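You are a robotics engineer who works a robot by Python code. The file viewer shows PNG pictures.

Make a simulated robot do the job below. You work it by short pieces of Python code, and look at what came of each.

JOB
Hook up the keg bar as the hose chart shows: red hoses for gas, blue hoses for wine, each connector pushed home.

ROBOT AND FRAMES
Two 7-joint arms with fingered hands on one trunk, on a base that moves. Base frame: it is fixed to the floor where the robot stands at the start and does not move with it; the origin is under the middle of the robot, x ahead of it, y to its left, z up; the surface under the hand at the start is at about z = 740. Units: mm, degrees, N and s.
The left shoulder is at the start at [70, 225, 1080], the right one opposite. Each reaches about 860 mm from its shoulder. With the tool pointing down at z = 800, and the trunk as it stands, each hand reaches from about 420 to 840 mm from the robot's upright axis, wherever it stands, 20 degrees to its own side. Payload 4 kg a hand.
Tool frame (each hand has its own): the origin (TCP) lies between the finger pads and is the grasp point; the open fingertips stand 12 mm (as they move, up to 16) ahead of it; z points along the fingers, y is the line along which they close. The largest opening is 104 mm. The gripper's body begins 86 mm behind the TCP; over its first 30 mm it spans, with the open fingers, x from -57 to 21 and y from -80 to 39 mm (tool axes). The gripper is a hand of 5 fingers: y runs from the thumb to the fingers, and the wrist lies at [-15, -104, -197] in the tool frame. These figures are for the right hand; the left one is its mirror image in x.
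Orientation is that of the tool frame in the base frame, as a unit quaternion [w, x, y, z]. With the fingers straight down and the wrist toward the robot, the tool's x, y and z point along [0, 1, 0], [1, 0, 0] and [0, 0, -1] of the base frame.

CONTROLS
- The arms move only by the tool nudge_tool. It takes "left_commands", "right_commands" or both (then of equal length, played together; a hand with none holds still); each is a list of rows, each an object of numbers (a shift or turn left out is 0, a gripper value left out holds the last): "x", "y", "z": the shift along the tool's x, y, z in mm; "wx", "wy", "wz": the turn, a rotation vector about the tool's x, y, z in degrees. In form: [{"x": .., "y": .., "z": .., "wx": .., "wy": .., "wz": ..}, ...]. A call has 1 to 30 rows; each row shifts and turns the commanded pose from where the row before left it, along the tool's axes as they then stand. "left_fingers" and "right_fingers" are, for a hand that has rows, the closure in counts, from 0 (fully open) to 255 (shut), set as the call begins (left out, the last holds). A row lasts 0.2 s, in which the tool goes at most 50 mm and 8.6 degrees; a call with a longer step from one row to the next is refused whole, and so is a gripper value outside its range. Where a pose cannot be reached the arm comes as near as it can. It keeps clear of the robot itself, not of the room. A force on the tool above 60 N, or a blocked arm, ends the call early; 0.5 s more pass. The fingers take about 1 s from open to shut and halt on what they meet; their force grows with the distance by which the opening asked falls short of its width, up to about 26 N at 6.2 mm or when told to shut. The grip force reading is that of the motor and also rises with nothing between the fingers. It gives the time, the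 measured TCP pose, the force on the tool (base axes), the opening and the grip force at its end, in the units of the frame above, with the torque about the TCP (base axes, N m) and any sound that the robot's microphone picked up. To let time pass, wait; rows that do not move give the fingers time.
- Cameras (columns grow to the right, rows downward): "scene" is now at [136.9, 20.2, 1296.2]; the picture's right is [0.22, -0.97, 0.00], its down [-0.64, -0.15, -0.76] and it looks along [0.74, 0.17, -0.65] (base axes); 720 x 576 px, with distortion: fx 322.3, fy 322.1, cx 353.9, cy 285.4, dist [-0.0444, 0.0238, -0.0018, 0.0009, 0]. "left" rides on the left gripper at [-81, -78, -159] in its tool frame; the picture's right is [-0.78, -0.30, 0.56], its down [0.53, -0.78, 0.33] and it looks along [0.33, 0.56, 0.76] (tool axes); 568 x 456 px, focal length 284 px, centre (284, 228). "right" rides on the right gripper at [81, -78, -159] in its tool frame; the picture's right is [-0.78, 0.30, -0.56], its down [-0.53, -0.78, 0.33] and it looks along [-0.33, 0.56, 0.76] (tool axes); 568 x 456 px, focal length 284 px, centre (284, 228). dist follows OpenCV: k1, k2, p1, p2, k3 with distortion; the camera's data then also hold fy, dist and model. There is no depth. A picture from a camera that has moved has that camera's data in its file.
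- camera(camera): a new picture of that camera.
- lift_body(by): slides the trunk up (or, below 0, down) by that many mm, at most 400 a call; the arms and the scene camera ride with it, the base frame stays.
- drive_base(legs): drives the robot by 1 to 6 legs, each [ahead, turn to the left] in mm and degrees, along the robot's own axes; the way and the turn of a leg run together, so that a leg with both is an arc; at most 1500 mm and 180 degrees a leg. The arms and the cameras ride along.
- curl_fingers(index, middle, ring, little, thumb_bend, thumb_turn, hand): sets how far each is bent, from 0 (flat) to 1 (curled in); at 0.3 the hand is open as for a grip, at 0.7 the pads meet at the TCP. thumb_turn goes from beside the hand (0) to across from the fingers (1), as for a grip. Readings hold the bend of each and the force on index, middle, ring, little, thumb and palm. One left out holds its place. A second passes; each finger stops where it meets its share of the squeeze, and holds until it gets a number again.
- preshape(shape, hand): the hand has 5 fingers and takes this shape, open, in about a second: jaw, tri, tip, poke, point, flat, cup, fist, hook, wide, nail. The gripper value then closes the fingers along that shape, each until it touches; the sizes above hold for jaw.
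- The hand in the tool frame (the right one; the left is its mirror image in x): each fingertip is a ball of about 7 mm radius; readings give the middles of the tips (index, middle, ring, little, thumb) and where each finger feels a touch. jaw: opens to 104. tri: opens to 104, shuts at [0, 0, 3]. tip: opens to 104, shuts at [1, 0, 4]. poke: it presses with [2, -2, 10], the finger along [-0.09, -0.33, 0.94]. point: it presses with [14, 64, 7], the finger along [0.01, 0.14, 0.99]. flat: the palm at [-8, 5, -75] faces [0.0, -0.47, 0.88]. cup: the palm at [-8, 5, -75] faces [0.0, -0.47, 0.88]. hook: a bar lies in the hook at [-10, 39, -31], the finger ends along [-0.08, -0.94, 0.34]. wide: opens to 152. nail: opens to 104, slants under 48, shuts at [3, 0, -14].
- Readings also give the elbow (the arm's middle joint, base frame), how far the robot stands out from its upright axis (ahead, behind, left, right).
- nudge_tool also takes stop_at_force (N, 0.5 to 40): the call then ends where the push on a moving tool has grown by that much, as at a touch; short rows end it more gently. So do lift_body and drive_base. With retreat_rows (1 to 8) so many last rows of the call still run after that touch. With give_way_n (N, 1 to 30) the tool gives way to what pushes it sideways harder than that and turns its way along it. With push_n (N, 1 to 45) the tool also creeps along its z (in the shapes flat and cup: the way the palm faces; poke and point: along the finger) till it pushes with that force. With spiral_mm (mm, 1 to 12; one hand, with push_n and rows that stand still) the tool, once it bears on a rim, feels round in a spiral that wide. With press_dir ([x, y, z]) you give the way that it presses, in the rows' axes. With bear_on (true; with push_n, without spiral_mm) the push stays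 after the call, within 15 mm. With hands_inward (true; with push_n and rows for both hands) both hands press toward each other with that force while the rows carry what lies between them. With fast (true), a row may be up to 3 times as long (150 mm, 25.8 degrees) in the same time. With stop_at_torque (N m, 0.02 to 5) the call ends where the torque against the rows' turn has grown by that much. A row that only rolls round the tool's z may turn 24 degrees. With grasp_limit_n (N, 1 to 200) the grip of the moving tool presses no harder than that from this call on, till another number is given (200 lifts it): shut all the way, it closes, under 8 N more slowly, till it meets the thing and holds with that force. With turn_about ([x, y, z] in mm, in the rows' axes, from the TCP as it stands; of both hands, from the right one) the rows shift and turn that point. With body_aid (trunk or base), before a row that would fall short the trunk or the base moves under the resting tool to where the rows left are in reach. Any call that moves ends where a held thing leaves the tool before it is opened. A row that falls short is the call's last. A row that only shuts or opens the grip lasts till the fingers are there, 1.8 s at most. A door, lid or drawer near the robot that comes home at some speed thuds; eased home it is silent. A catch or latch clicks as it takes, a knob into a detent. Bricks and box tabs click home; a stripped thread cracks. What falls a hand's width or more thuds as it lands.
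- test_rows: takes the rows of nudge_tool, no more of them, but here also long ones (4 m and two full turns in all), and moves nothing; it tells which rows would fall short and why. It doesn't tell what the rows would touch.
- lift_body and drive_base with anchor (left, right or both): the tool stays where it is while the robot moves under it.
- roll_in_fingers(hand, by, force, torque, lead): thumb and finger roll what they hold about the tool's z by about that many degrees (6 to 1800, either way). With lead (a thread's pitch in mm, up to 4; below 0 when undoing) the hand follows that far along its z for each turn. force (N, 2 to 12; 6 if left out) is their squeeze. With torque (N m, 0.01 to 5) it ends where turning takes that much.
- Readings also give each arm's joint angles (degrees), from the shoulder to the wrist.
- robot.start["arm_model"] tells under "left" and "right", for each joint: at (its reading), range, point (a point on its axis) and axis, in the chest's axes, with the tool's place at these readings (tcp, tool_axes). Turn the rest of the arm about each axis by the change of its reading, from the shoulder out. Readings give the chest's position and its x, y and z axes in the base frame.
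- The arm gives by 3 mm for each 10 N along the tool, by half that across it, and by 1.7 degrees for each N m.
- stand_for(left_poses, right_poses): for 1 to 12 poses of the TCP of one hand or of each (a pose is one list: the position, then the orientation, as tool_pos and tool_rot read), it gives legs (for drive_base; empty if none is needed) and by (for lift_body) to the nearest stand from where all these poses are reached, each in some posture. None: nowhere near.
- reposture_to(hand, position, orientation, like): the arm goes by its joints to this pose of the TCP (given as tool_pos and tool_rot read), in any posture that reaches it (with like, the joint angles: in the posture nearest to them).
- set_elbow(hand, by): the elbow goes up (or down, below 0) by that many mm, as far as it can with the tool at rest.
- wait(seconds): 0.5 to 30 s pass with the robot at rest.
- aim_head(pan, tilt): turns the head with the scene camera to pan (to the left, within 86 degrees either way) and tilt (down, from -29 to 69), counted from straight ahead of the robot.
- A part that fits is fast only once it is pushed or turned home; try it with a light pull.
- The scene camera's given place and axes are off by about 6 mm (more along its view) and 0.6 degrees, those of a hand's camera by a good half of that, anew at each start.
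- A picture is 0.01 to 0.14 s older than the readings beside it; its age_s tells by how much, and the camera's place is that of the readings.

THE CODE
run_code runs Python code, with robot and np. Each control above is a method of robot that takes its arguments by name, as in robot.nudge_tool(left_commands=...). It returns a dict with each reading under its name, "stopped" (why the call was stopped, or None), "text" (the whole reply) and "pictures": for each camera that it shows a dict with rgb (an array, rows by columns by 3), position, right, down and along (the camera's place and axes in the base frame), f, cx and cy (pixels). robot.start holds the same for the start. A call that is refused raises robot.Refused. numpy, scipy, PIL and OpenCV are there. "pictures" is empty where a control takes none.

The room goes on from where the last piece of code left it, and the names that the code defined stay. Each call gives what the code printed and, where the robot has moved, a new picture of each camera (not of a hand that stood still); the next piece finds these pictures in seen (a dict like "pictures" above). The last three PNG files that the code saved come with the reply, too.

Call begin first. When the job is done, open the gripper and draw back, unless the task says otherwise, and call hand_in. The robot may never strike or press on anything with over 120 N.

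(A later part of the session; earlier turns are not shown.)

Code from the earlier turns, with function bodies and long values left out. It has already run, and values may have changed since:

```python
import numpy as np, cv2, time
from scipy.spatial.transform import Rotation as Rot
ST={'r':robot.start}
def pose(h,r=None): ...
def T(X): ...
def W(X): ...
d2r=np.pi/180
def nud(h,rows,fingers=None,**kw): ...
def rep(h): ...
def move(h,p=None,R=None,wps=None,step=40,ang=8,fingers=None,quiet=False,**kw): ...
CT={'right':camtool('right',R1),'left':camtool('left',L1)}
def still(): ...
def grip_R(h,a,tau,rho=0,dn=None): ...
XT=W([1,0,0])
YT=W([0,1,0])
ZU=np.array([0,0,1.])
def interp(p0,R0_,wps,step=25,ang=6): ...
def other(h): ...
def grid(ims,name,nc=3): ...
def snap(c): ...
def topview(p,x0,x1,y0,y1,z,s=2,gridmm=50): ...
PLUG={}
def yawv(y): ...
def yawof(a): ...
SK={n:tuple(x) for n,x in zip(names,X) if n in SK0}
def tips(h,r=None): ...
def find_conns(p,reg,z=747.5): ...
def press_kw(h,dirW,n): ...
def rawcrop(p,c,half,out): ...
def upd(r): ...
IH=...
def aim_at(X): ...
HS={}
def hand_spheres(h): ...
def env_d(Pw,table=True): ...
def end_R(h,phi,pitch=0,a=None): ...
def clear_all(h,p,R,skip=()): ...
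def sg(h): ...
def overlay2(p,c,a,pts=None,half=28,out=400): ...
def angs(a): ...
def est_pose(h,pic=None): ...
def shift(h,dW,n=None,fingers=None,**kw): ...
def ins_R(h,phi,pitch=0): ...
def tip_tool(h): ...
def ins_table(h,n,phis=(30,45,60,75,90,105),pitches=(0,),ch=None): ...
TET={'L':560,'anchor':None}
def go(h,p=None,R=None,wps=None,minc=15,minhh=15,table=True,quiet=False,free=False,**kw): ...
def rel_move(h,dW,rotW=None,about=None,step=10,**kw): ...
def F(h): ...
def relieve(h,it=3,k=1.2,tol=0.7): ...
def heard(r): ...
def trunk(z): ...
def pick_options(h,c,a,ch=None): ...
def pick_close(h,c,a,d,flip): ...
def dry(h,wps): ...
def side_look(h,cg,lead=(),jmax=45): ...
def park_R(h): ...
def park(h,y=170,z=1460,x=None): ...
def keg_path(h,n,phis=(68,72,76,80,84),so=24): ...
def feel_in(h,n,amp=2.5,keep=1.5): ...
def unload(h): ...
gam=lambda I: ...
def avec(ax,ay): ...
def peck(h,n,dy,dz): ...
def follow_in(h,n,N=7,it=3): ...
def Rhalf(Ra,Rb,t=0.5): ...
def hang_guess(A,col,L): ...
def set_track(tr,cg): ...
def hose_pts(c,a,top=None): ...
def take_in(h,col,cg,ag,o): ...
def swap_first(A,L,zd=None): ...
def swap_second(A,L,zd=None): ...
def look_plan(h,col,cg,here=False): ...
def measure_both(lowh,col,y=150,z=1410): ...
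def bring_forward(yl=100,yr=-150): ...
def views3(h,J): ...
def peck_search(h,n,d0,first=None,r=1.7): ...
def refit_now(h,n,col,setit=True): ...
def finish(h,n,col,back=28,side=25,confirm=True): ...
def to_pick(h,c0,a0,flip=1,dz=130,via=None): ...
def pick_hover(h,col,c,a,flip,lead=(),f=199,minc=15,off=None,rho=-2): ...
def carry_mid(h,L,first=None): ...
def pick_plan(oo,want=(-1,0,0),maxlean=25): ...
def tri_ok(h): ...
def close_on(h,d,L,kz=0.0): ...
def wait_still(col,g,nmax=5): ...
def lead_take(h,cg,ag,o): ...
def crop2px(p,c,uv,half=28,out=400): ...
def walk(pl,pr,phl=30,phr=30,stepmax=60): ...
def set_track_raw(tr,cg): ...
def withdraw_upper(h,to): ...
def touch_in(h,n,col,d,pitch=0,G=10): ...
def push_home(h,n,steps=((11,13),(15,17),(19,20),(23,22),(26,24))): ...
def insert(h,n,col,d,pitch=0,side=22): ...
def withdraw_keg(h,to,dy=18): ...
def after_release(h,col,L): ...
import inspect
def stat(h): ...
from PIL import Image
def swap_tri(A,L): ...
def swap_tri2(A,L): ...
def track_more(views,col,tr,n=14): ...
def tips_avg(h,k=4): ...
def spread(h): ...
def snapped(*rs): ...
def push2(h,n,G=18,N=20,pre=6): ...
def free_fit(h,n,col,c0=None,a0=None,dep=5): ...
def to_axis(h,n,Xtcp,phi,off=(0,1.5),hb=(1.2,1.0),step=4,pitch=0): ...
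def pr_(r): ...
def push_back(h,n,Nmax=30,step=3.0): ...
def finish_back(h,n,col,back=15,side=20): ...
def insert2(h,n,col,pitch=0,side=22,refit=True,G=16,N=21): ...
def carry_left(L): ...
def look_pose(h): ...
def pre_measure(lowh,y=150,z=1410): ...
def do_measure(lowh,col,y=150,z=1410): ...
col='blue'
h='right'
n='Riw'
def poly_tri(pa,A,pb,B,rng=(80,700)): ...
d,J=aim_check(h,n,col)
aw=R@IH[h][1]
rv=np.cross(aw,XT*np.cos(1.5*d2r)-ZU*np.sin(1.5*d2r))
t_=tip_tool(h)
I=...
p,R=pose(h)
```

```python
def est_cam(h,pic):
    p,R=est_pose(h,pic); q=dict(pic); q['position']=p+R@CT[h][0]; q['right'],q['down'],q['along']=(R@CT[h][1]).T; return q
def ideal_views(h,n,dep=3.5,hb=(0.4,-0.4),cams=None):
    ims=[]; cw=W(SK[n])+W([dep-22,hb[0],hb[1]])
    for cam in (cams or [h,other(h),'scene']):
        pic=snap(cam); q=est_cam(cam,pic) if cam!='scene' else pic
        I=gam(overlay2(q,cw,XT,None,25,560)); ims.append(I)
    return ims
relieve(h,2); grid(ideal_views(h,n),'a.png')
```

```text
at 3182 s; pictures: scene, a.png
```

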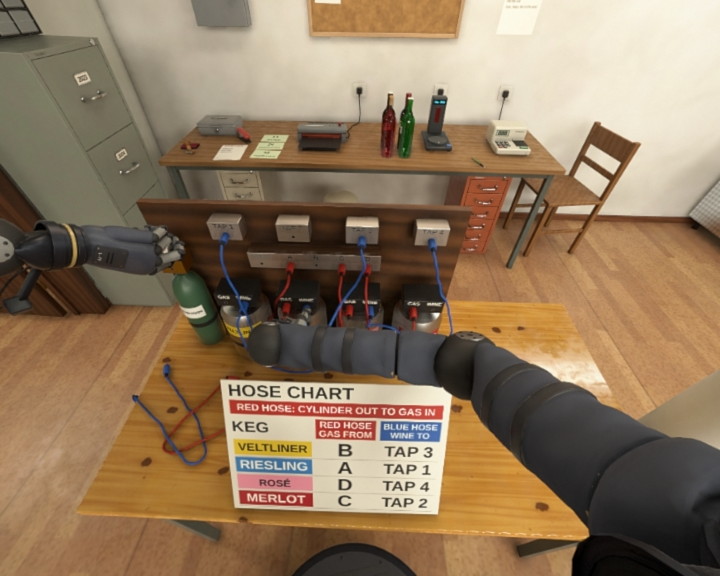

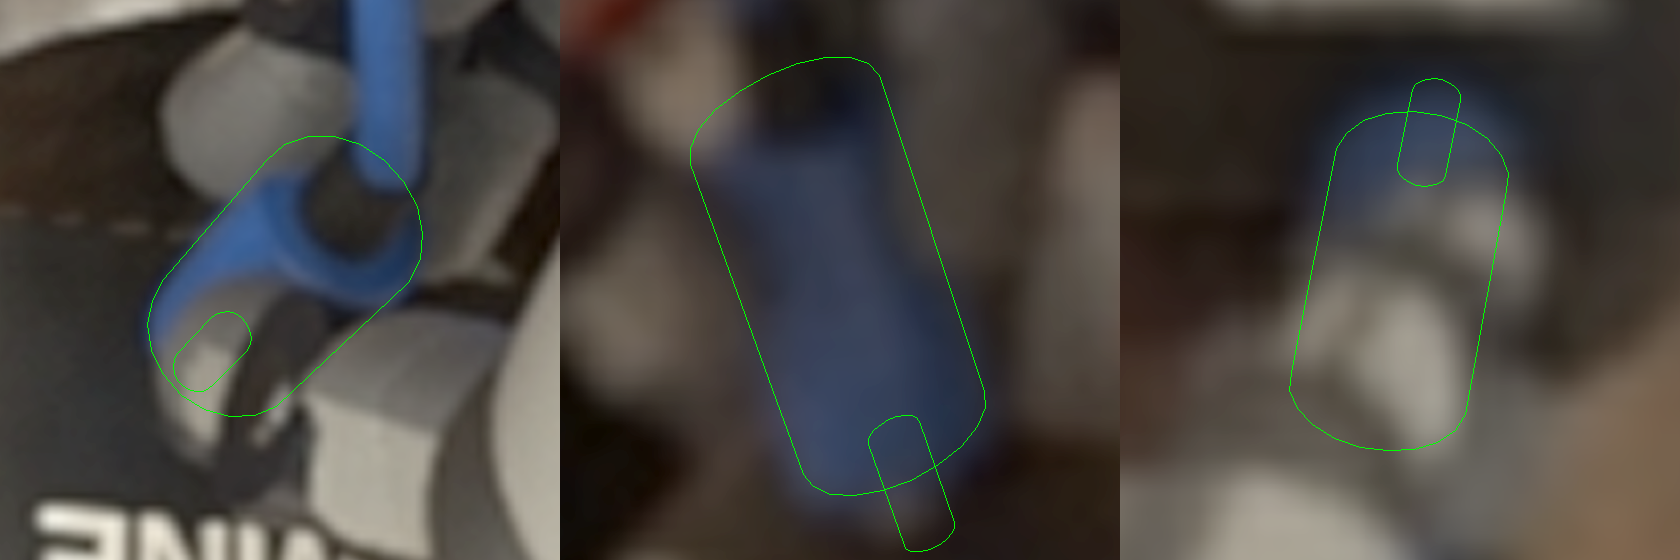

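```python
p,R=est_pose(h); aw=XT*np.cos(3*d2r)-ZU*np.sin(3*d2r); IH[h]=(R.T@(W(SK[n])+W([4.5,0.4,-0.4])-aw*22-p),R.T@aw); print(IH[h][0],angs(IH[h][1]),tips(h)[[0,1,4]].tolist(),ST['r'].get(h+'_touch'))
shift(h,-ZU*1.0,n=1)
ok=push2(h,n,G=15,N=19); print(ok)
grid(ideal_views(h,n,9 if ok else 4.5),'a.png')
```

```text
[-3.2 -3.  11.2] ax -12.9 ay -2.9 [[8.8, 6.9, 4.0], [-9.0, 9.1, 3.8], [1.3, -12.0, 3.0]] [[5.5, 5.9, 2.4], [-5.7, 7.0, 3.9], None, None, [0.8, -7.7, 4.9]]
Riw tip rel hole [6.2 1.  0.3] F [-5.9  1.1 -0.7] gap 5.4 [6.6, 10.1, 0.0, 0.0, 15.0, 0.0]
spread 19.3
Riw tip rel hole [5.6 0.7 0.5] F [-11.   -0.5   0.3] gap 5.5 [7.3, 9.8, 0.1, 0.1, 16.7, 0.0]
  spread 19.9 [[9.8, 6.0, 4.9], [-10.1, 10.3, 5.0], [1.0, -11.2, 2.6]]
Riw tip rel hole [7.1 1.2 0.3] F [-16.   -2.    1.2] gap 5.6 [8.0, 9.5, 0.0, 0.0, 18.5, 0.0]
  spread 20.2 [[9.8, 6.0, 4.9], [-10.4, 10.3, 3.1], [1.8, -11.3, 2.5]]
Riw tip rel hole [6.7 1.5 0.8] F [-7.4  2.3  0.5] gap 4.8 [9.7, 14.1, 0.0, 0.0, 14.3, 0.0]
False
at 3195 s; pictures: scene, a.png
```

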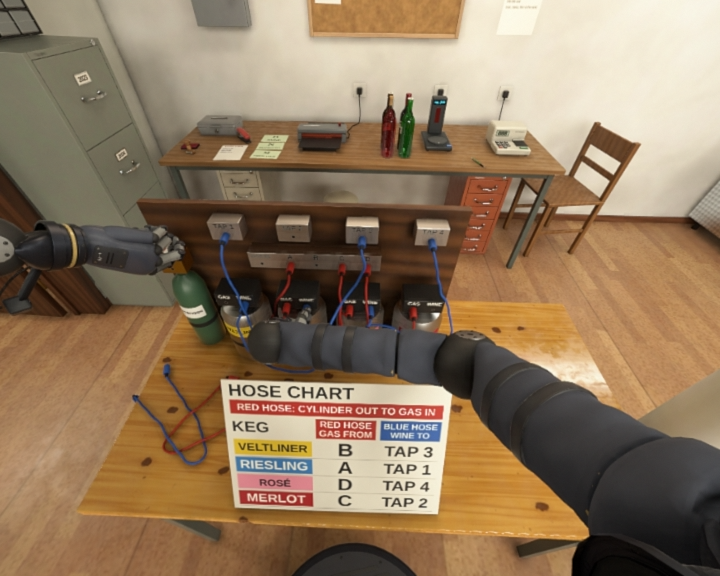

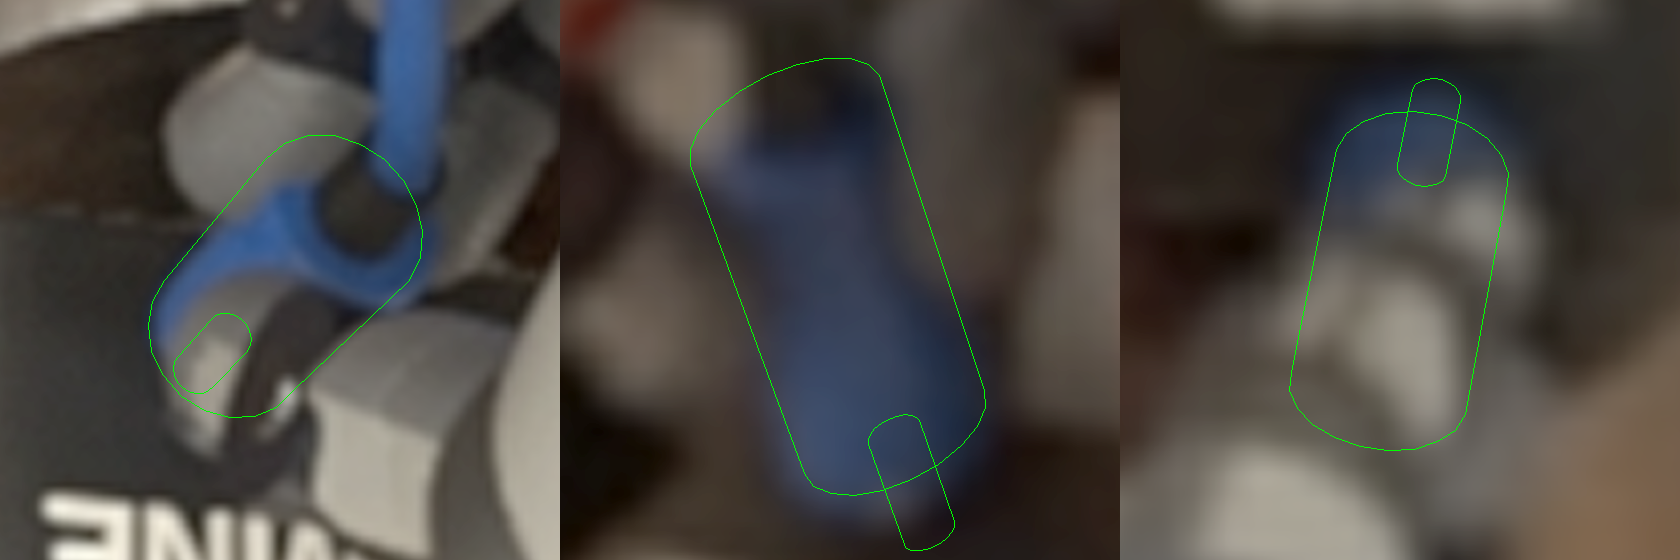

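```python
def axis_pose(h,n,Xtcp,phi,pitch=0,off=(0,0.5),hb=(0.4,-0.4),lean=0):
    Rt=end_R(h,phi,pitch); Rt=Rt@Rot.from_rotvec([0,lean*sg(h)*d2r,0]).as_matrix()
    return W(SK[n])+W([Xtcp,hb[0],hb[1]])-Rt@np.array([off[0],off[1],0.]),Rt
for phi in (64,72,80):
    for pitch in (2,4):
      for lean in (0,5):
        m={}
        for X in (-44,-34):
            for k,v in clear_all(h,*axis_pose(h,n,X,phi,pitch,lean=lean)).items(): m[k]=min(m.get(k,1e9),v)
        print(phi,pitch,lean,{k:int(v) for k,v in m.items() if v<40})
p,R=pose(h); print(T(R[:,2]),T(R[:,1]),angs(R.T@XT))
nud(h,[{}]*3,fingers=255,grasp_limit_n=6); f=F(h); shift(h,XT*(f[0]+2)/1.9,n=2); relieve(h,3,tol=0.5)
r=nud(h,[{}]*5,fingers=192); pr_(r)
c,a,I=free_fit(h,n,col,dep=5.5); grid([I,gam(rawcrop(snap('left'),W(SK[n])-XT*20,40,500))],'a.png')
```

```text
64 2 0 {'heads': 22, 'kegs': 20, 'chart': -21, 'plugs': 17}
64 2 5 {'heads': 22, 'kegs': 21, 'chart': -18, 'plugs': 17}
64 4 0 {'heads': 22, 'kegs': 21, 'chart': -15, 'plugs': 17}
64 4 5 {'heads': 22, 'kegs': 21, 'chart': -11, 'plugs': 17}
72 2 0 {'heads': 22, 'kegs': 20, 'chart': -7, 'plugs': 20}
72 2 5 {'heads': 22, 'kegs': 21, 'chart': -3, 'plugs': 20}
72 4 0 {'heads': 22, 'kegs': 21, 'chart': 0, 'plugs': 20}
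72 4 5 {'heads': 22, 'kegs': 22, 'chart': 2, 'plugs': 20}
80 2 0 {'heads': 22, 'kegs': 20, 'chart': -1, 'plugs': 22}
80 2 5 {'heads': 22, 'kegs': 20, 'chart': 1, 'plugs': 21}
80 4 0 {'heads': 22, 'kegs': 21, 'chart': 4, 'plugs': 22}
80 4 5 {'heads': 22, 'kegs': 21, 'chart': 7, 'plugs': 22}
[ 1.  -0.2 -0.2] [-0.1  0.3 -0.9] ax -14.1 ay -6.0
F [ 0.1 -0.5  0.4] [0.0, 0.0, 0.0, 0.1, 0.0, 0.1] [[9.3, 19.9, 4.0], [-9.5, 19.6, 4.6], [0.1, -21.4, 3.4]] [] tcp [-27.6   1.1   0.8]
free fit c [-1.8 -1.5  8. ] ax -14.9 ay -5.6 {'n': [31], 'rms': 0.06, 'sd': [1.3, 1.3, 2.5, 1.1, 0.5]} | axis yaw,pitch [ 0.9 -0. ] tip [3.5 0.9 0.7]
at 3204 s; pictures: scene, right, a.png
```

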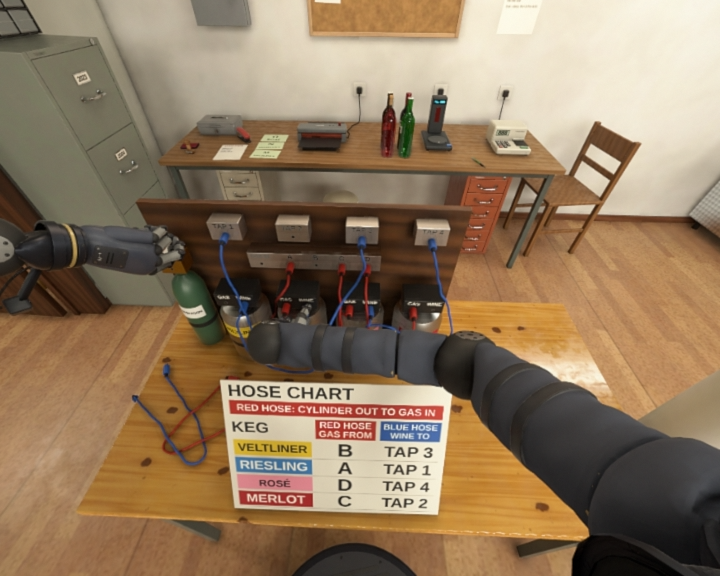

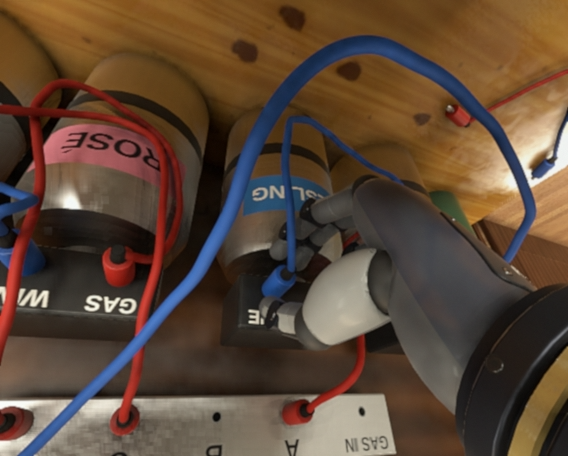

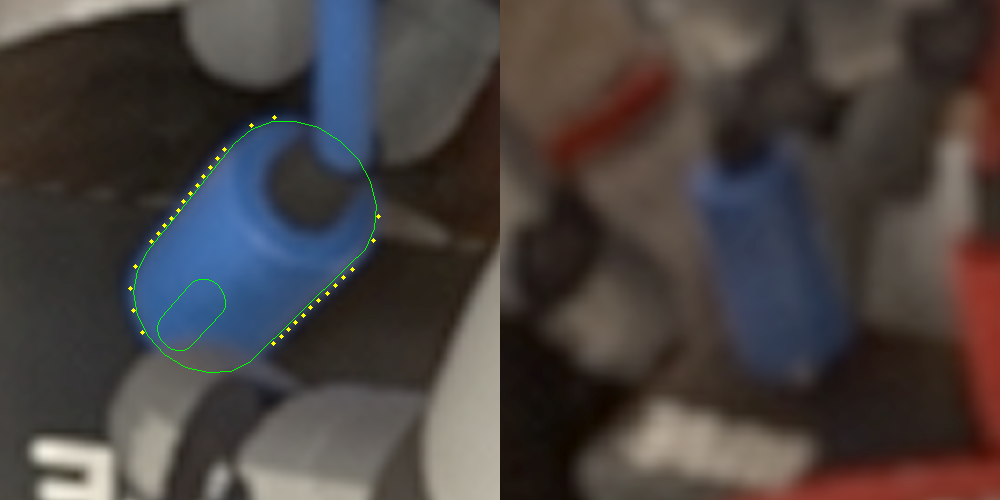

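```python
nud(h,[dict(x=-0.5,y=-0.8,z=-1.5)]); IH[h]=(c-np.array([-0.5,-0.8,-1.5]),a)
nud(h,[{}]*3,fingers=215); r=nud(h,[{}]*6,fingers=255,grasp_limit_n=5); pr_(r); relieve(h,2,tol=0.5)
r=nud(h,[{}]*3,fingers=255,grasp_limit_n=10); relieve(h,2,tol=0.5); pr_(nud(h,[{}]*2))
ok=push2(h,n,G=17,N=24,pre=5); print(ok)
grid(ideal_views(h,n,9 if ok else 4.5),'a.png')
```

```text
F [-1.2 -0.2 -0.6] [2.7, 2.4, 0.0, 0.0, 4.7, 0.0] [[9.4, 11.2, 4.3], [-8.2, 12.3, 3.8], [-0.2, -12.8, 3.1]] [] tcp [-26.7   0.8   0.9]
F [-0.7 -0.3  0.4] [2.8, 3.1, 0.0, 0.0, 6.6, 0.0] [[9.6, 10.0, 3.6], [-9.1, 10.8, 3.6], [0.8, -10.9, 2.9]] [] tcp [-26.9   0.6   0.8]
Riw tip rel hole [6.5 1.1 1.4] F [-5.6 -0.4  0. ] gap 8.4 [7.9, 8.9, 0.1, 0.1, 15.3, 0.0]
spread 17.9
>> heard: snap
Riw tip rel hole [8.7 1.  0.3] F [-9.1 -0.3  0.3] gap 7.9 [9.6, 11.4, 0.0, 0.1, 16.8, 0.1]
  spread 17.0 [[7.9, 9.0, 4.3], [-9.1, 11.1, 3.3], [-0.1, -10.7, 2.9]]
True
at 3220 s; pictures: scene, right, a.png
```

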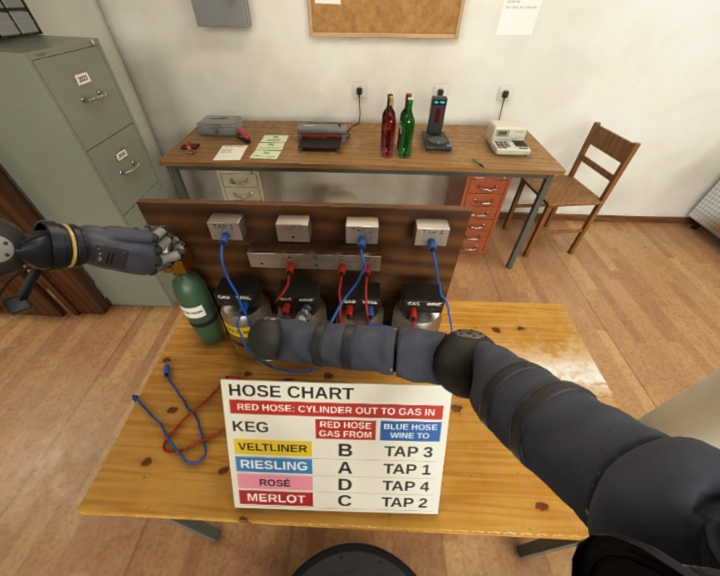

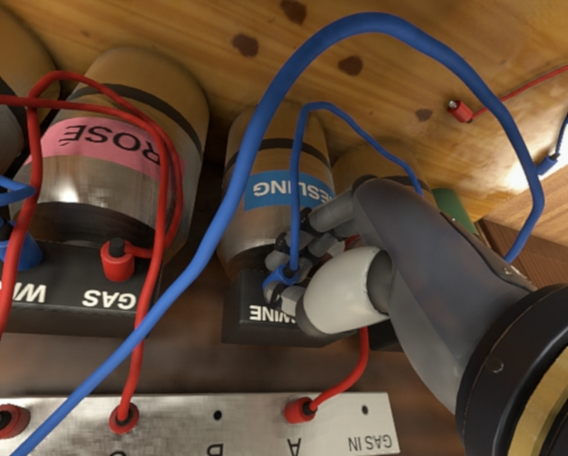

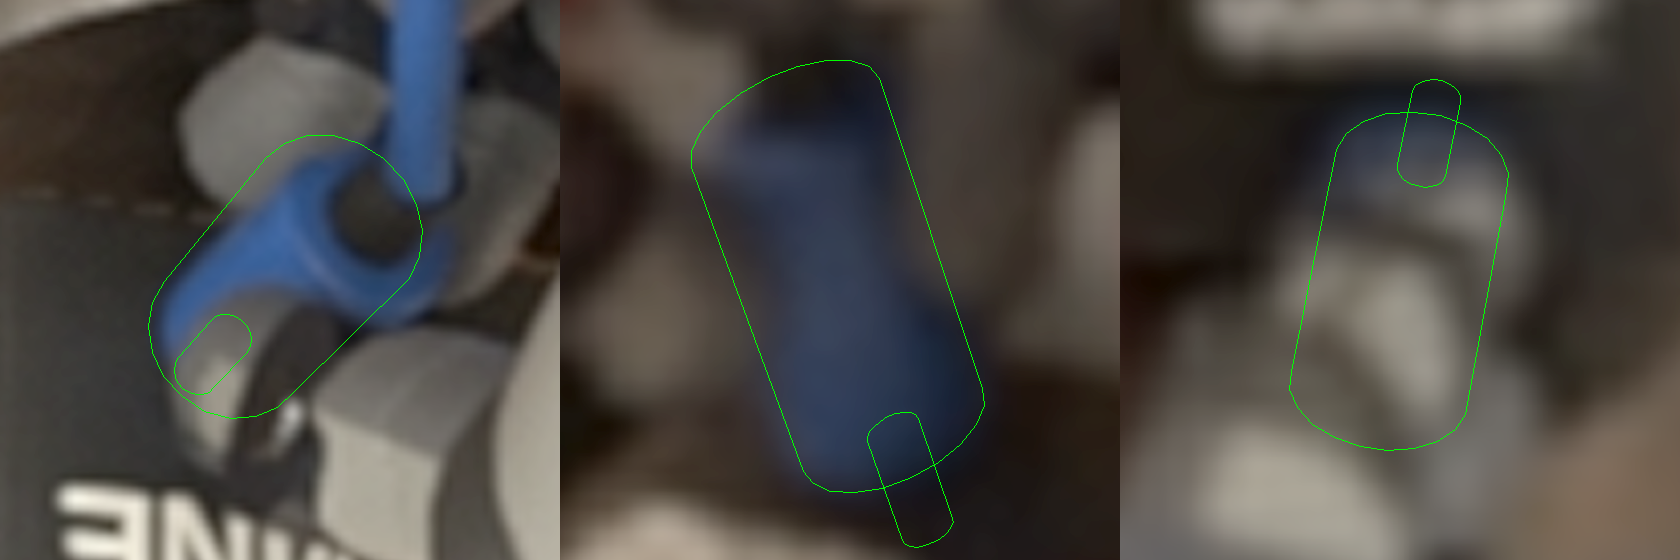

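```python
p,R=pose(h); print({k:int(v) for k,v in clear_all(h,p-XT*18+YT*10+ZU*4,R).items() if v<40})
nud(h,[{}],fingers=255,grasp_limit_n=12); finish(h,n,col,16,10,confirm=False); print(TET,PLUG)
```

```text
{'heads': 29, 'kegs': 30, 'chart': 21, 'plugs': 8}
pull [3.5 0.3 0.6] after 4.6 mm
Riw tip rel hole [ 8.  -0.3  1.6] F [3.2 0.3 0.7] gap 5.9 [4.2, 6.1, 0.0, 0.1, 7.4, 0.1]
holds True
right T [697.5 152.5 967.4] F [-0.4  0.6 -0.5] gap 30.0 ff [0.1, 0.0, 0.0, 0.1, 0.0, 0.1] q [55, 1, -83, 74, 9, -81, -69] elbT [ 477.1 -133.1 1140.4]
None
{'heads': 28, 'kegs': 31, 'chart': 23, 'plugs': -7}
pnp ['IN', 'B'] shift T [-1.4 -0.7 -0.6] rot [0.0, 0.05, 0.03] res 0.02
Riw gap to face 0.5 {'n': [37], 'rms': 0.09, 'sd': [0.7, 0.4, 0.3, 0.6, 0.8]}
{'L': 0, 'anchor': None} {'T4': 'blue', 'Row': 'blue', 'D': 'red', 'Rog': 'red', 'Meg': 'red', 'C': 'red', 'A': 'red', 'Rig': 'red', 'T3': 'blue', 'Vew': 'blue', 'T1': 'blue', 'Riw': 'blue'}
at 3238 s; pictures: scene, right, a.png
```

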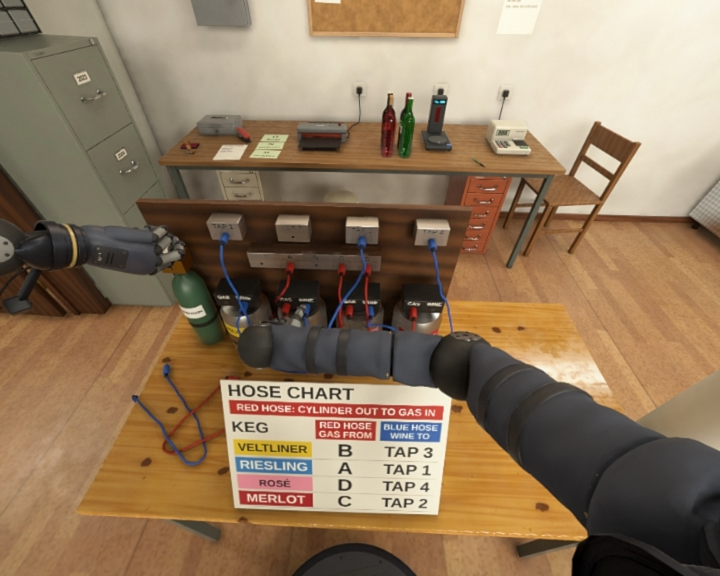

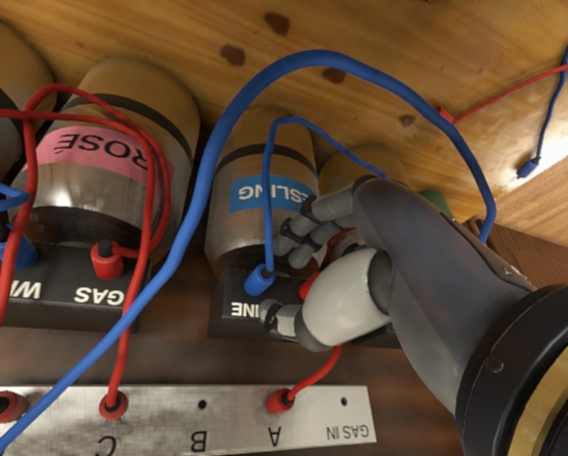

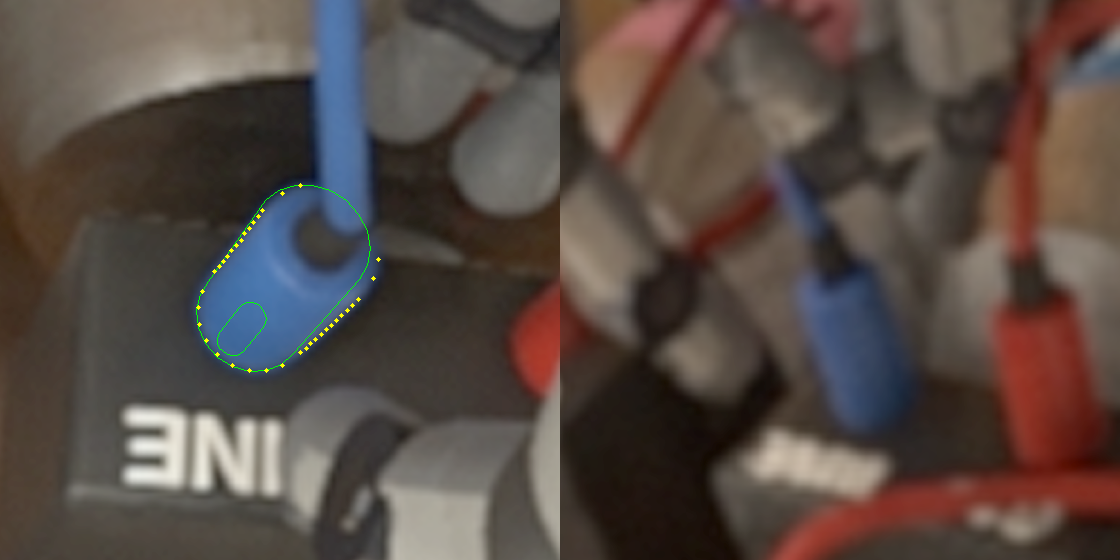

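```python
p,R=pose(h); wps=[(p+W([-12,6,6]),R),(p+W([-20,6,50]),R),(p+W([-25,0,130]),R)]
print(min(clear_all(h,p_,R_)['chart'] for p_,R_ in interp(p,R,wps,step=5)))
r=move(h,wps=wps,step=6,stop_at_force=2.5); print(r['stopped'],heard(r))
```

```text
25.553043756717003
right T [ 673.3  152.1 1098.2] F [ 0.1  0.1 -0.1] gap 30.0 ff [0.0, 0.1, 0.0, 0.1, 0.1, 0.0] q [63, 2, -76, 90, 16, -99, -73] elbT [ 499.6 -132.8 1181.1]
None []
at 3244 s; pictures: scene, right
```

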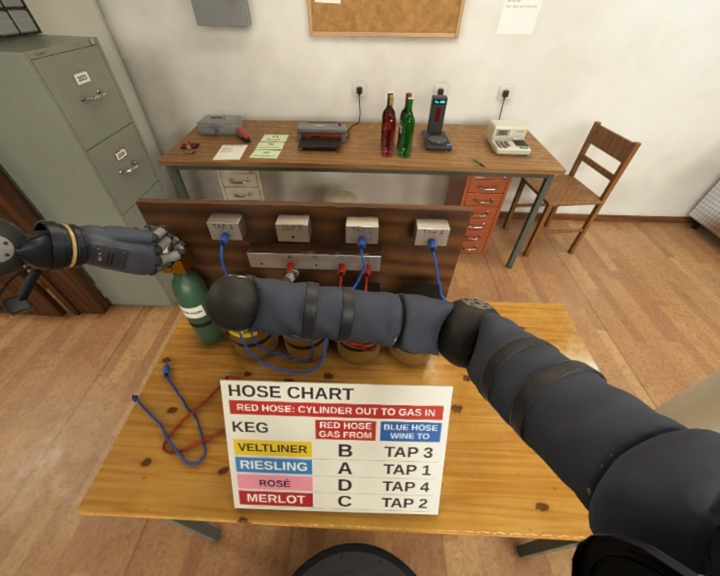

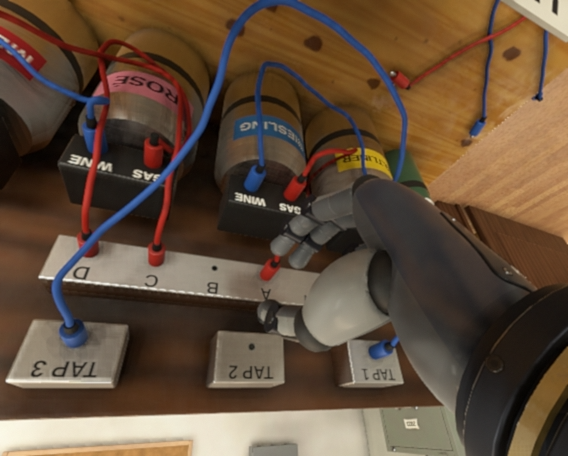

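```python
go('right',W([660,60,1230]),ins_R('right',45),free=True,quiet=True)
go('right',W([660,-150,1280]),ins_R('right',30),free=True,quiet=True)
def to_pick2(h,c0,a0,flip=1,dz=130,via=None,zc=1230):
    o=other(h); s=sg(h)
    go(o,W([650,260*s,1330]),ins_R(o,30),free=True,quiet=True); rep(o)
    go(h,W([680,-300 if h=='right' else 380,1300]),ins_R(h,30),free=True,quiet=True)
    trunk(zc); upd(robot.preshape(shape='nail',hand=h)); Rp=grip_R(h,a0*flip,0,-2)
    wps=[(W(via) if via is not None else c0+ZU*(dz+70),Rp),(c0+ZU*dz,Rp)]; dry(h,wps)
    go(h,wps=wps,fingers=199,free=True); aim_at(c0); still(); return snap(h)
h='left'; col='red'
pic=to_pick2(h,W([630,420,748]),yawv(-110),flip=1,dz=290)
Image.fromarray(topview(pic,400,800,200,620,745,2)).save('a.png')
for c_ in find_conns(pic,(400,800,200,620)): print(c_[0],T(c_[1]),yawof(c_[2]))
```

```text
right T [ 649.6 -258.7 1330.7] F [-0.5  0.2  0.1] gap 30.0 ff [0.0, 0.0, 0.0, 0.0, 0.0, 0.0] q [17, 69, 24, 129, 83, -78, -91] elbT [ 332.2 -495.  1226. ]
left [630, 420, 1108] hand 103 cyl#29 arm 257 self 193 hh 519 jump 7 m 35 fail None q [64, 52, -39, 91, 76, -80, -4]
left [630, 420, 1038] hand 98 cyl#7 arm 220 self 191 hh 547 jump 4 m 37 fail None q [53, 52, -37, 92, 72, -74, -7]
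left T [ 632.3  420.5 1036.7] F [ 0.5  0.3 -0.1] gap 23.3 ff [0.0, 0.0, 0.0, 0.0, 0.0, 0.0] q [52, 50, -33, 92, 70, -76, -8] elbT [ 248.8  515.4 1109.3]
red [648.8 350.3 747.5] 79.67732408106845
red [553.9 247.6 747.5] -60.550055648768016
blue [784.9 214.6 747.5] 40.80862296293763
blue [666.8 545.2 747.5] 23.17345071826424
at 3259 s; pictures: scene, right, left, a.png
```

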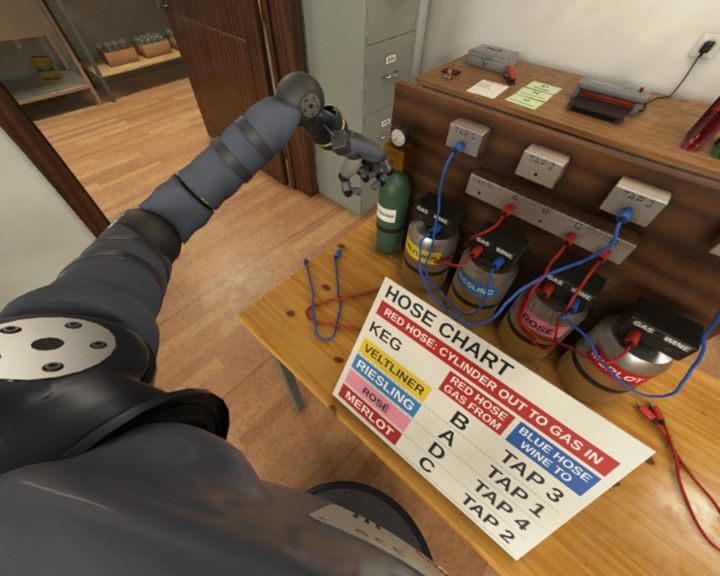

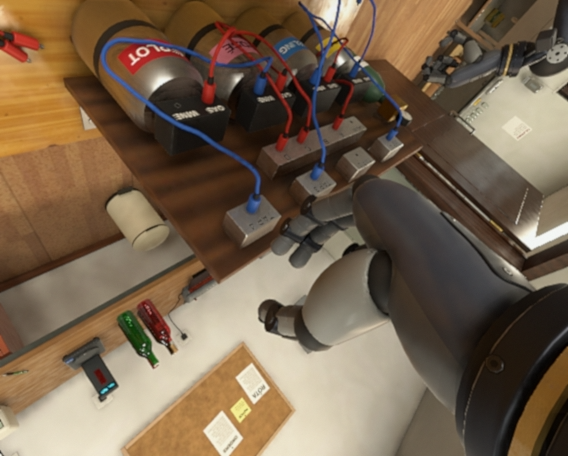

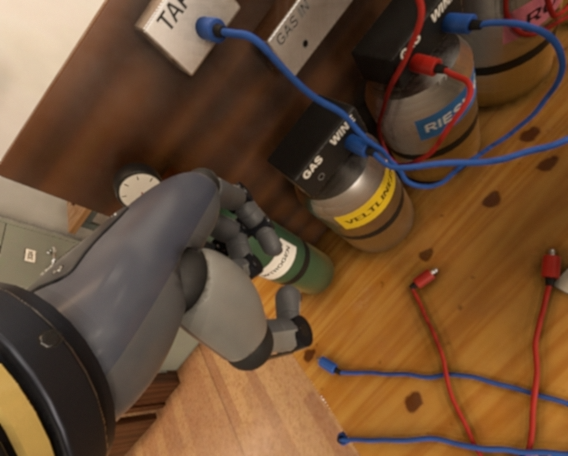

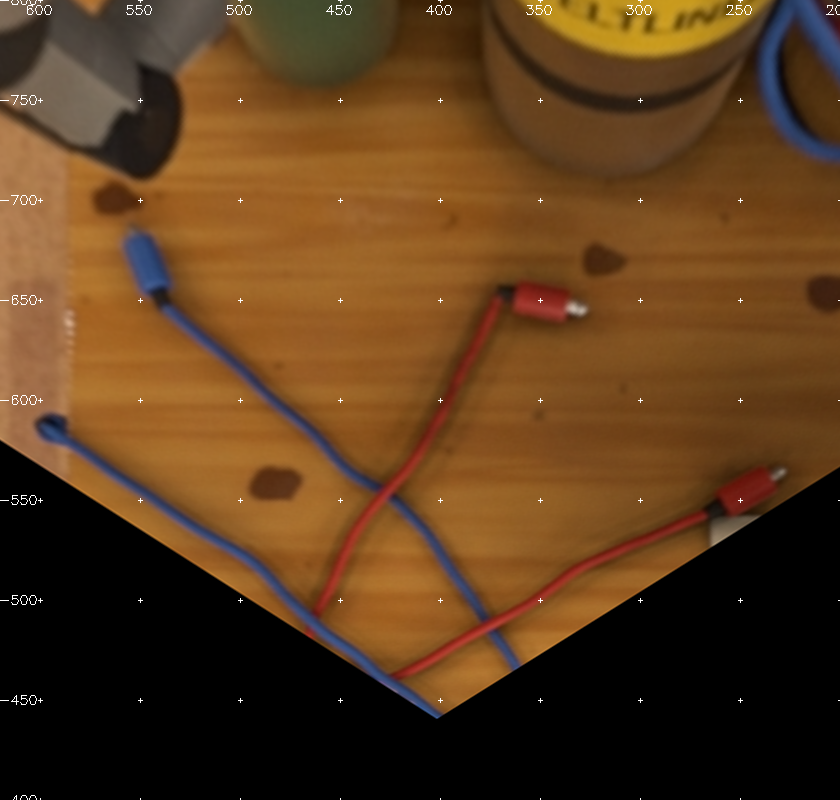

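```python
c=W([648.8,350.3,747.8]); a=yawv(-100.3); pick_options(h,c,a)
R=grip_R(h,a,0,-2); lead=[(c+W([-10,40,200]),R)]
c,a,d,J=pick_hover(h,col,c,a,1,lead=lead,off=[-10,25,0]); grid([J],'a.png')
```

```text
flip 1 hand 17 kegs | neg m 39 arm 64 self 79 [22, 17, -14, 71, 33, -52, -19] | pos m 27 arm 85 self 168 [60, 40, -98, 71, -131, 21, -144]
flip -1 hand -46 kegs
hand 14 chart#0 arm 80 self 133 hh 519 jump 4 m 41 fail None q [30, 33, -39, 77, 42, -47, 1]
Traceback (most recent call last):
  File "code346", line 3, in <module>
    c,a,d,J=pick_hover(h,col,c,a,1,lead=lead,off=[-10,25,0]); grid([J],'a.png')
            ~~~~~~~~~~^^^^^^^^^^^^^^^^^^^^^^^^^^^^^^^^^^^^^^
  File "code199", line 5, in pick_hover
    go(h,wps=wps,fingers=f,table=False,quiet=True,minc=minc,step=30)
    ~~^^^^^^^^^^^^^^^^^^^^^^^^^^^^^^^^^^^^^^^^^^^^^^^^^^^^^^^^^^^^^^
  File "code80", line 16, in go
    raise RuntimeError('path refused: '+fmt(s)+' tether %.0f/%.0f | '%(td,tl)+t[:300])
RuntimeError: path refused: hand 14 chart#0 arm 80 self 133 hh 519 jump 4 m 41 fail None q [30, 33, -39, 77, 42, -47, 1] tether 0/1000000000 | every row is in reach
left fingertips at the last pose, as now bent (base frame): [[594.0, 457.0, 783.0], [571.0, 469.0, 816.0], [568.0, 485.0, 823.0], [567.0, 496.0, 829.0], [556.0, 458.0, 783.0]]
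at 3259 s; pictures: scene
```

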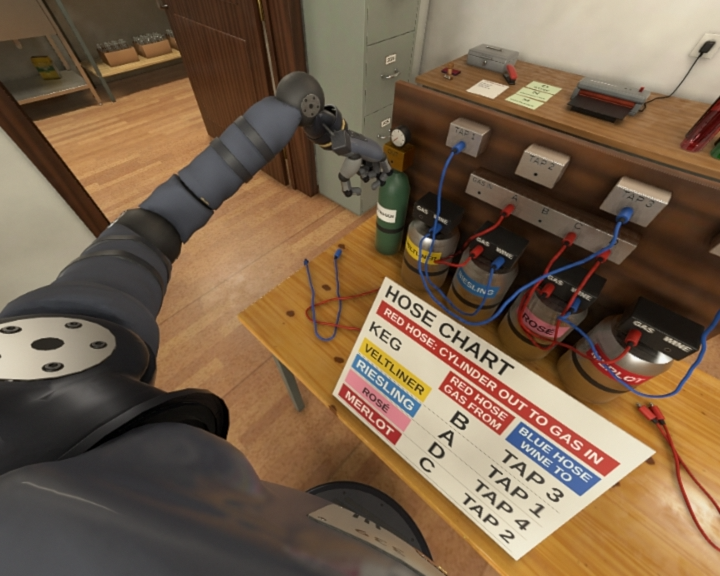

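```python
lead=[(c+W([0,75,220]),R)]
c,a,d,J=pick_hover(h,col,c,a,1,lead=lead,off=[0,50,0]); grid([J],'a.png')
```

```text
hand 17 kegs#21 arm 80 self 133 hh 547 jump 4 m 42 fail None q [30, 33, -39, 77, 42, -47, 1]
conn [649.4 350.4 747.8] yaw -101.1 {'n': [26], 'rms': 0.05, 'sd': [0.1, 0.1, 0.1, 0.5, 0.2]} offset along -1.6 side 0.9 z -19.2 gap 23.3
at 3264 s; pictures: scene, left, a.png
```

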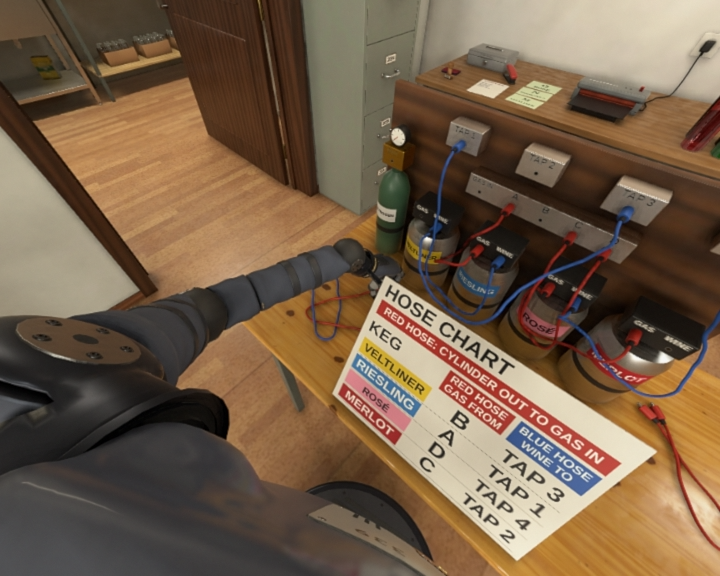

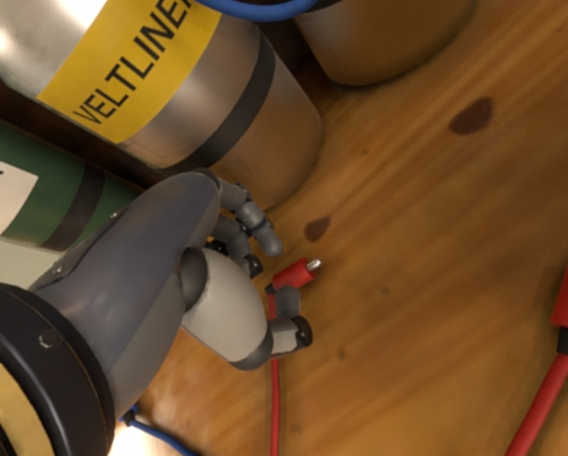

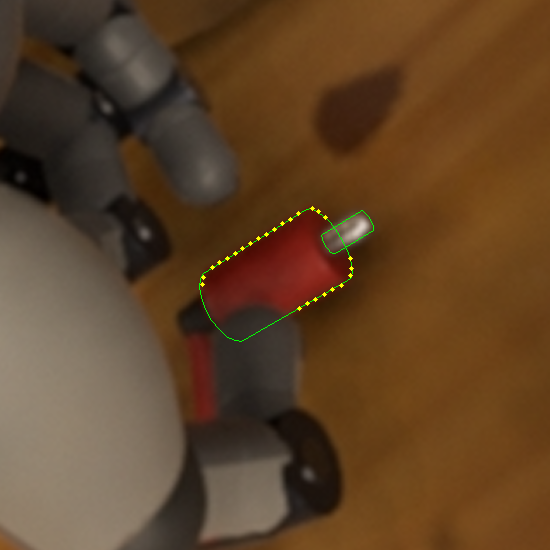

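```python
grid(pick_close(h,c,a,d,1),'a.png')
R0p=pose(h)[1]; Ru=grip_R(h,ZU,-10,0,dn=yawv(-70))
wps=[(W([645,385,830]),R0p),(W([630,410,950]),Rhalf(R0p,Ru,0.15)),(W([610,400,1080]),Rhalf(R0p,Ru,0.55)),(W([590,385,1200]),Ru),(W([575,385,1280]),Ru)]
dry(h,wps)
```

```text
STOPPED: stopped in row 5 (left hand): the force on the tool changed by as much as was asked; the commanded pose now li
touch ball z 748.2 [1.  0.3 0. ]
left T [650.5 353.7 733. ] F [ 0.8 -0.3  2.4] gap 11.6 ff [6.9, 0.1, 0.0, 0.0, 4.6, 0.0] q [31, 32, -44, 71, 45, -41, -1] elbT [245.9 428.  996. ]
[[-2.9, 11.8, -14.6], [-2.8, -14.2, -16.0]]
left T [650.5 354.4 755.7] F [ 0.5 -0.2 -0.4] gap 10.2 ff [7.4, 0.1, 0.0, 0.0, 7.5, 0.1] q [32, 34, -43, 75, 45, -44, 1] elbT [ 242.5  437.2 1000.1]
[[-4.2, 12.1, -12.5], [-3.0, -14.2, -15.4]]
left [645, 385, 830] hand 21 kegs#21 arm 89 self 142 hh 551 jump 3 m 59 fail None q [34, 41, -39, 84, 50, -53, 1]
left [630, 410, 950] hand 40 chart#0 arm 125 self 163 hh 551 jump 4 m 53 fail None q [40, 51, -34, 91, 70, -60, 5]
left [610, 400, 1080] hand 84 heads#21 arm 214 self 189 hh 574 jump 6 m 50 fail None q [39, 62, -27, 94, 100, -54, 18]
left [590, 385, 1200] hand 124 cyl#21 arm 272 self 207 hh 588 jump 4 m 40 fail None q [25, 66, -11, 104, 118, -38, 41]
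left [575, 385, 1280] hand 185 cyl#29 arm 320 self 215 hh 584 jump 4 m 39 fail None q [36, 71, -12, 105, 116, -43, 53]
at 3272 s; pictures: scene, left, a.png
```

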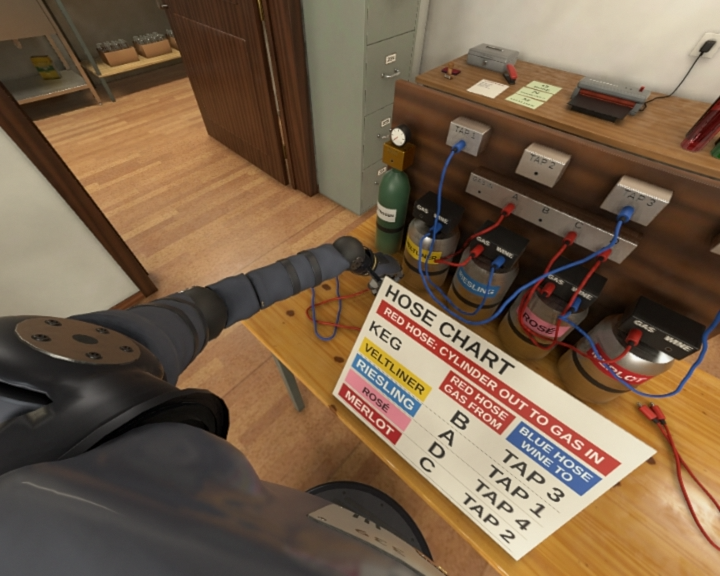

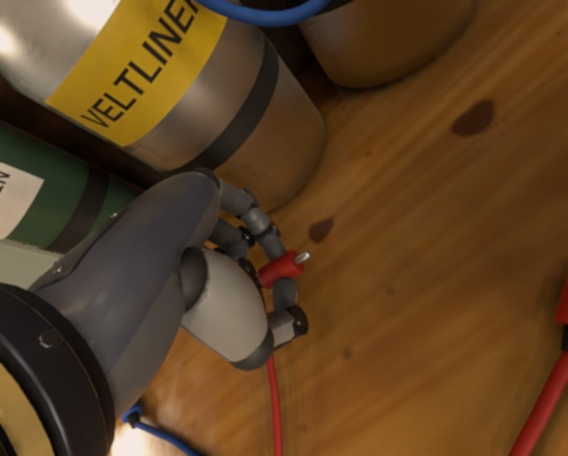

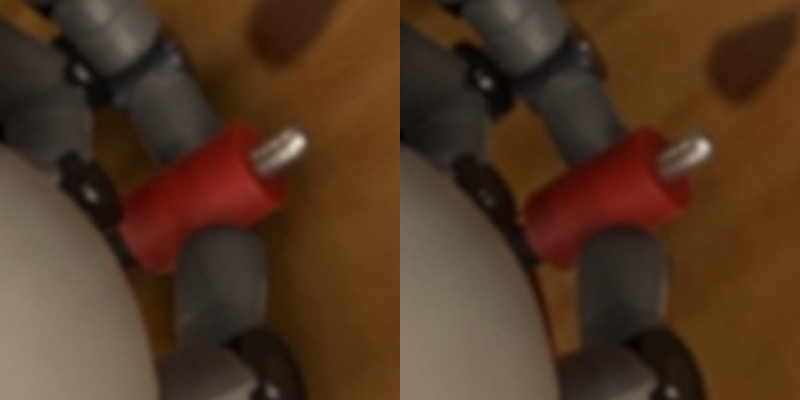

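```python
ims=[]
for w in wps[:3]:
    r=go(h,wps=[w],table=False,stop_at_force=2.5,step=8,ang=4); ims.append(rawcrop(snap('scene'),W([550,440,780]),200,600))
    if r['stopped']: break
grid(ims,'a.png')
```

```text
left T [644.9 384.3 829.3] F [-1.1  0.3 -1.2] gap 9.7 ff [7.9, 0.0, 0.1, 0.0, 7.9, 0.1] q [34, 41, -40, 84, 50, -52, 1] elbT [ 231.6  469.1 1026. ]
left T [630.  409.7 950.5] F [ 0.2 -0.8 -0.8] gap 9.9 ff [8.8, 0.1, 0.0, 0.0, 8.9, 0.0] q [38, 49, -30, 91, 68, -62, 4] elbT [ 214.3  505.2 1064.6]
left T [ 609.9  400.  1079.4] F [ 0.5  0.5 -1.2] gap 9.9 ff [8.2, 0.0, 0.0, 0.1, 8.2, 0.1] q [34, 54, -15, 94, 92, -63, 19] elbT [ 186.6  521.7 1075.9]
at 3288 s; pictures: scene, left, a.png
```

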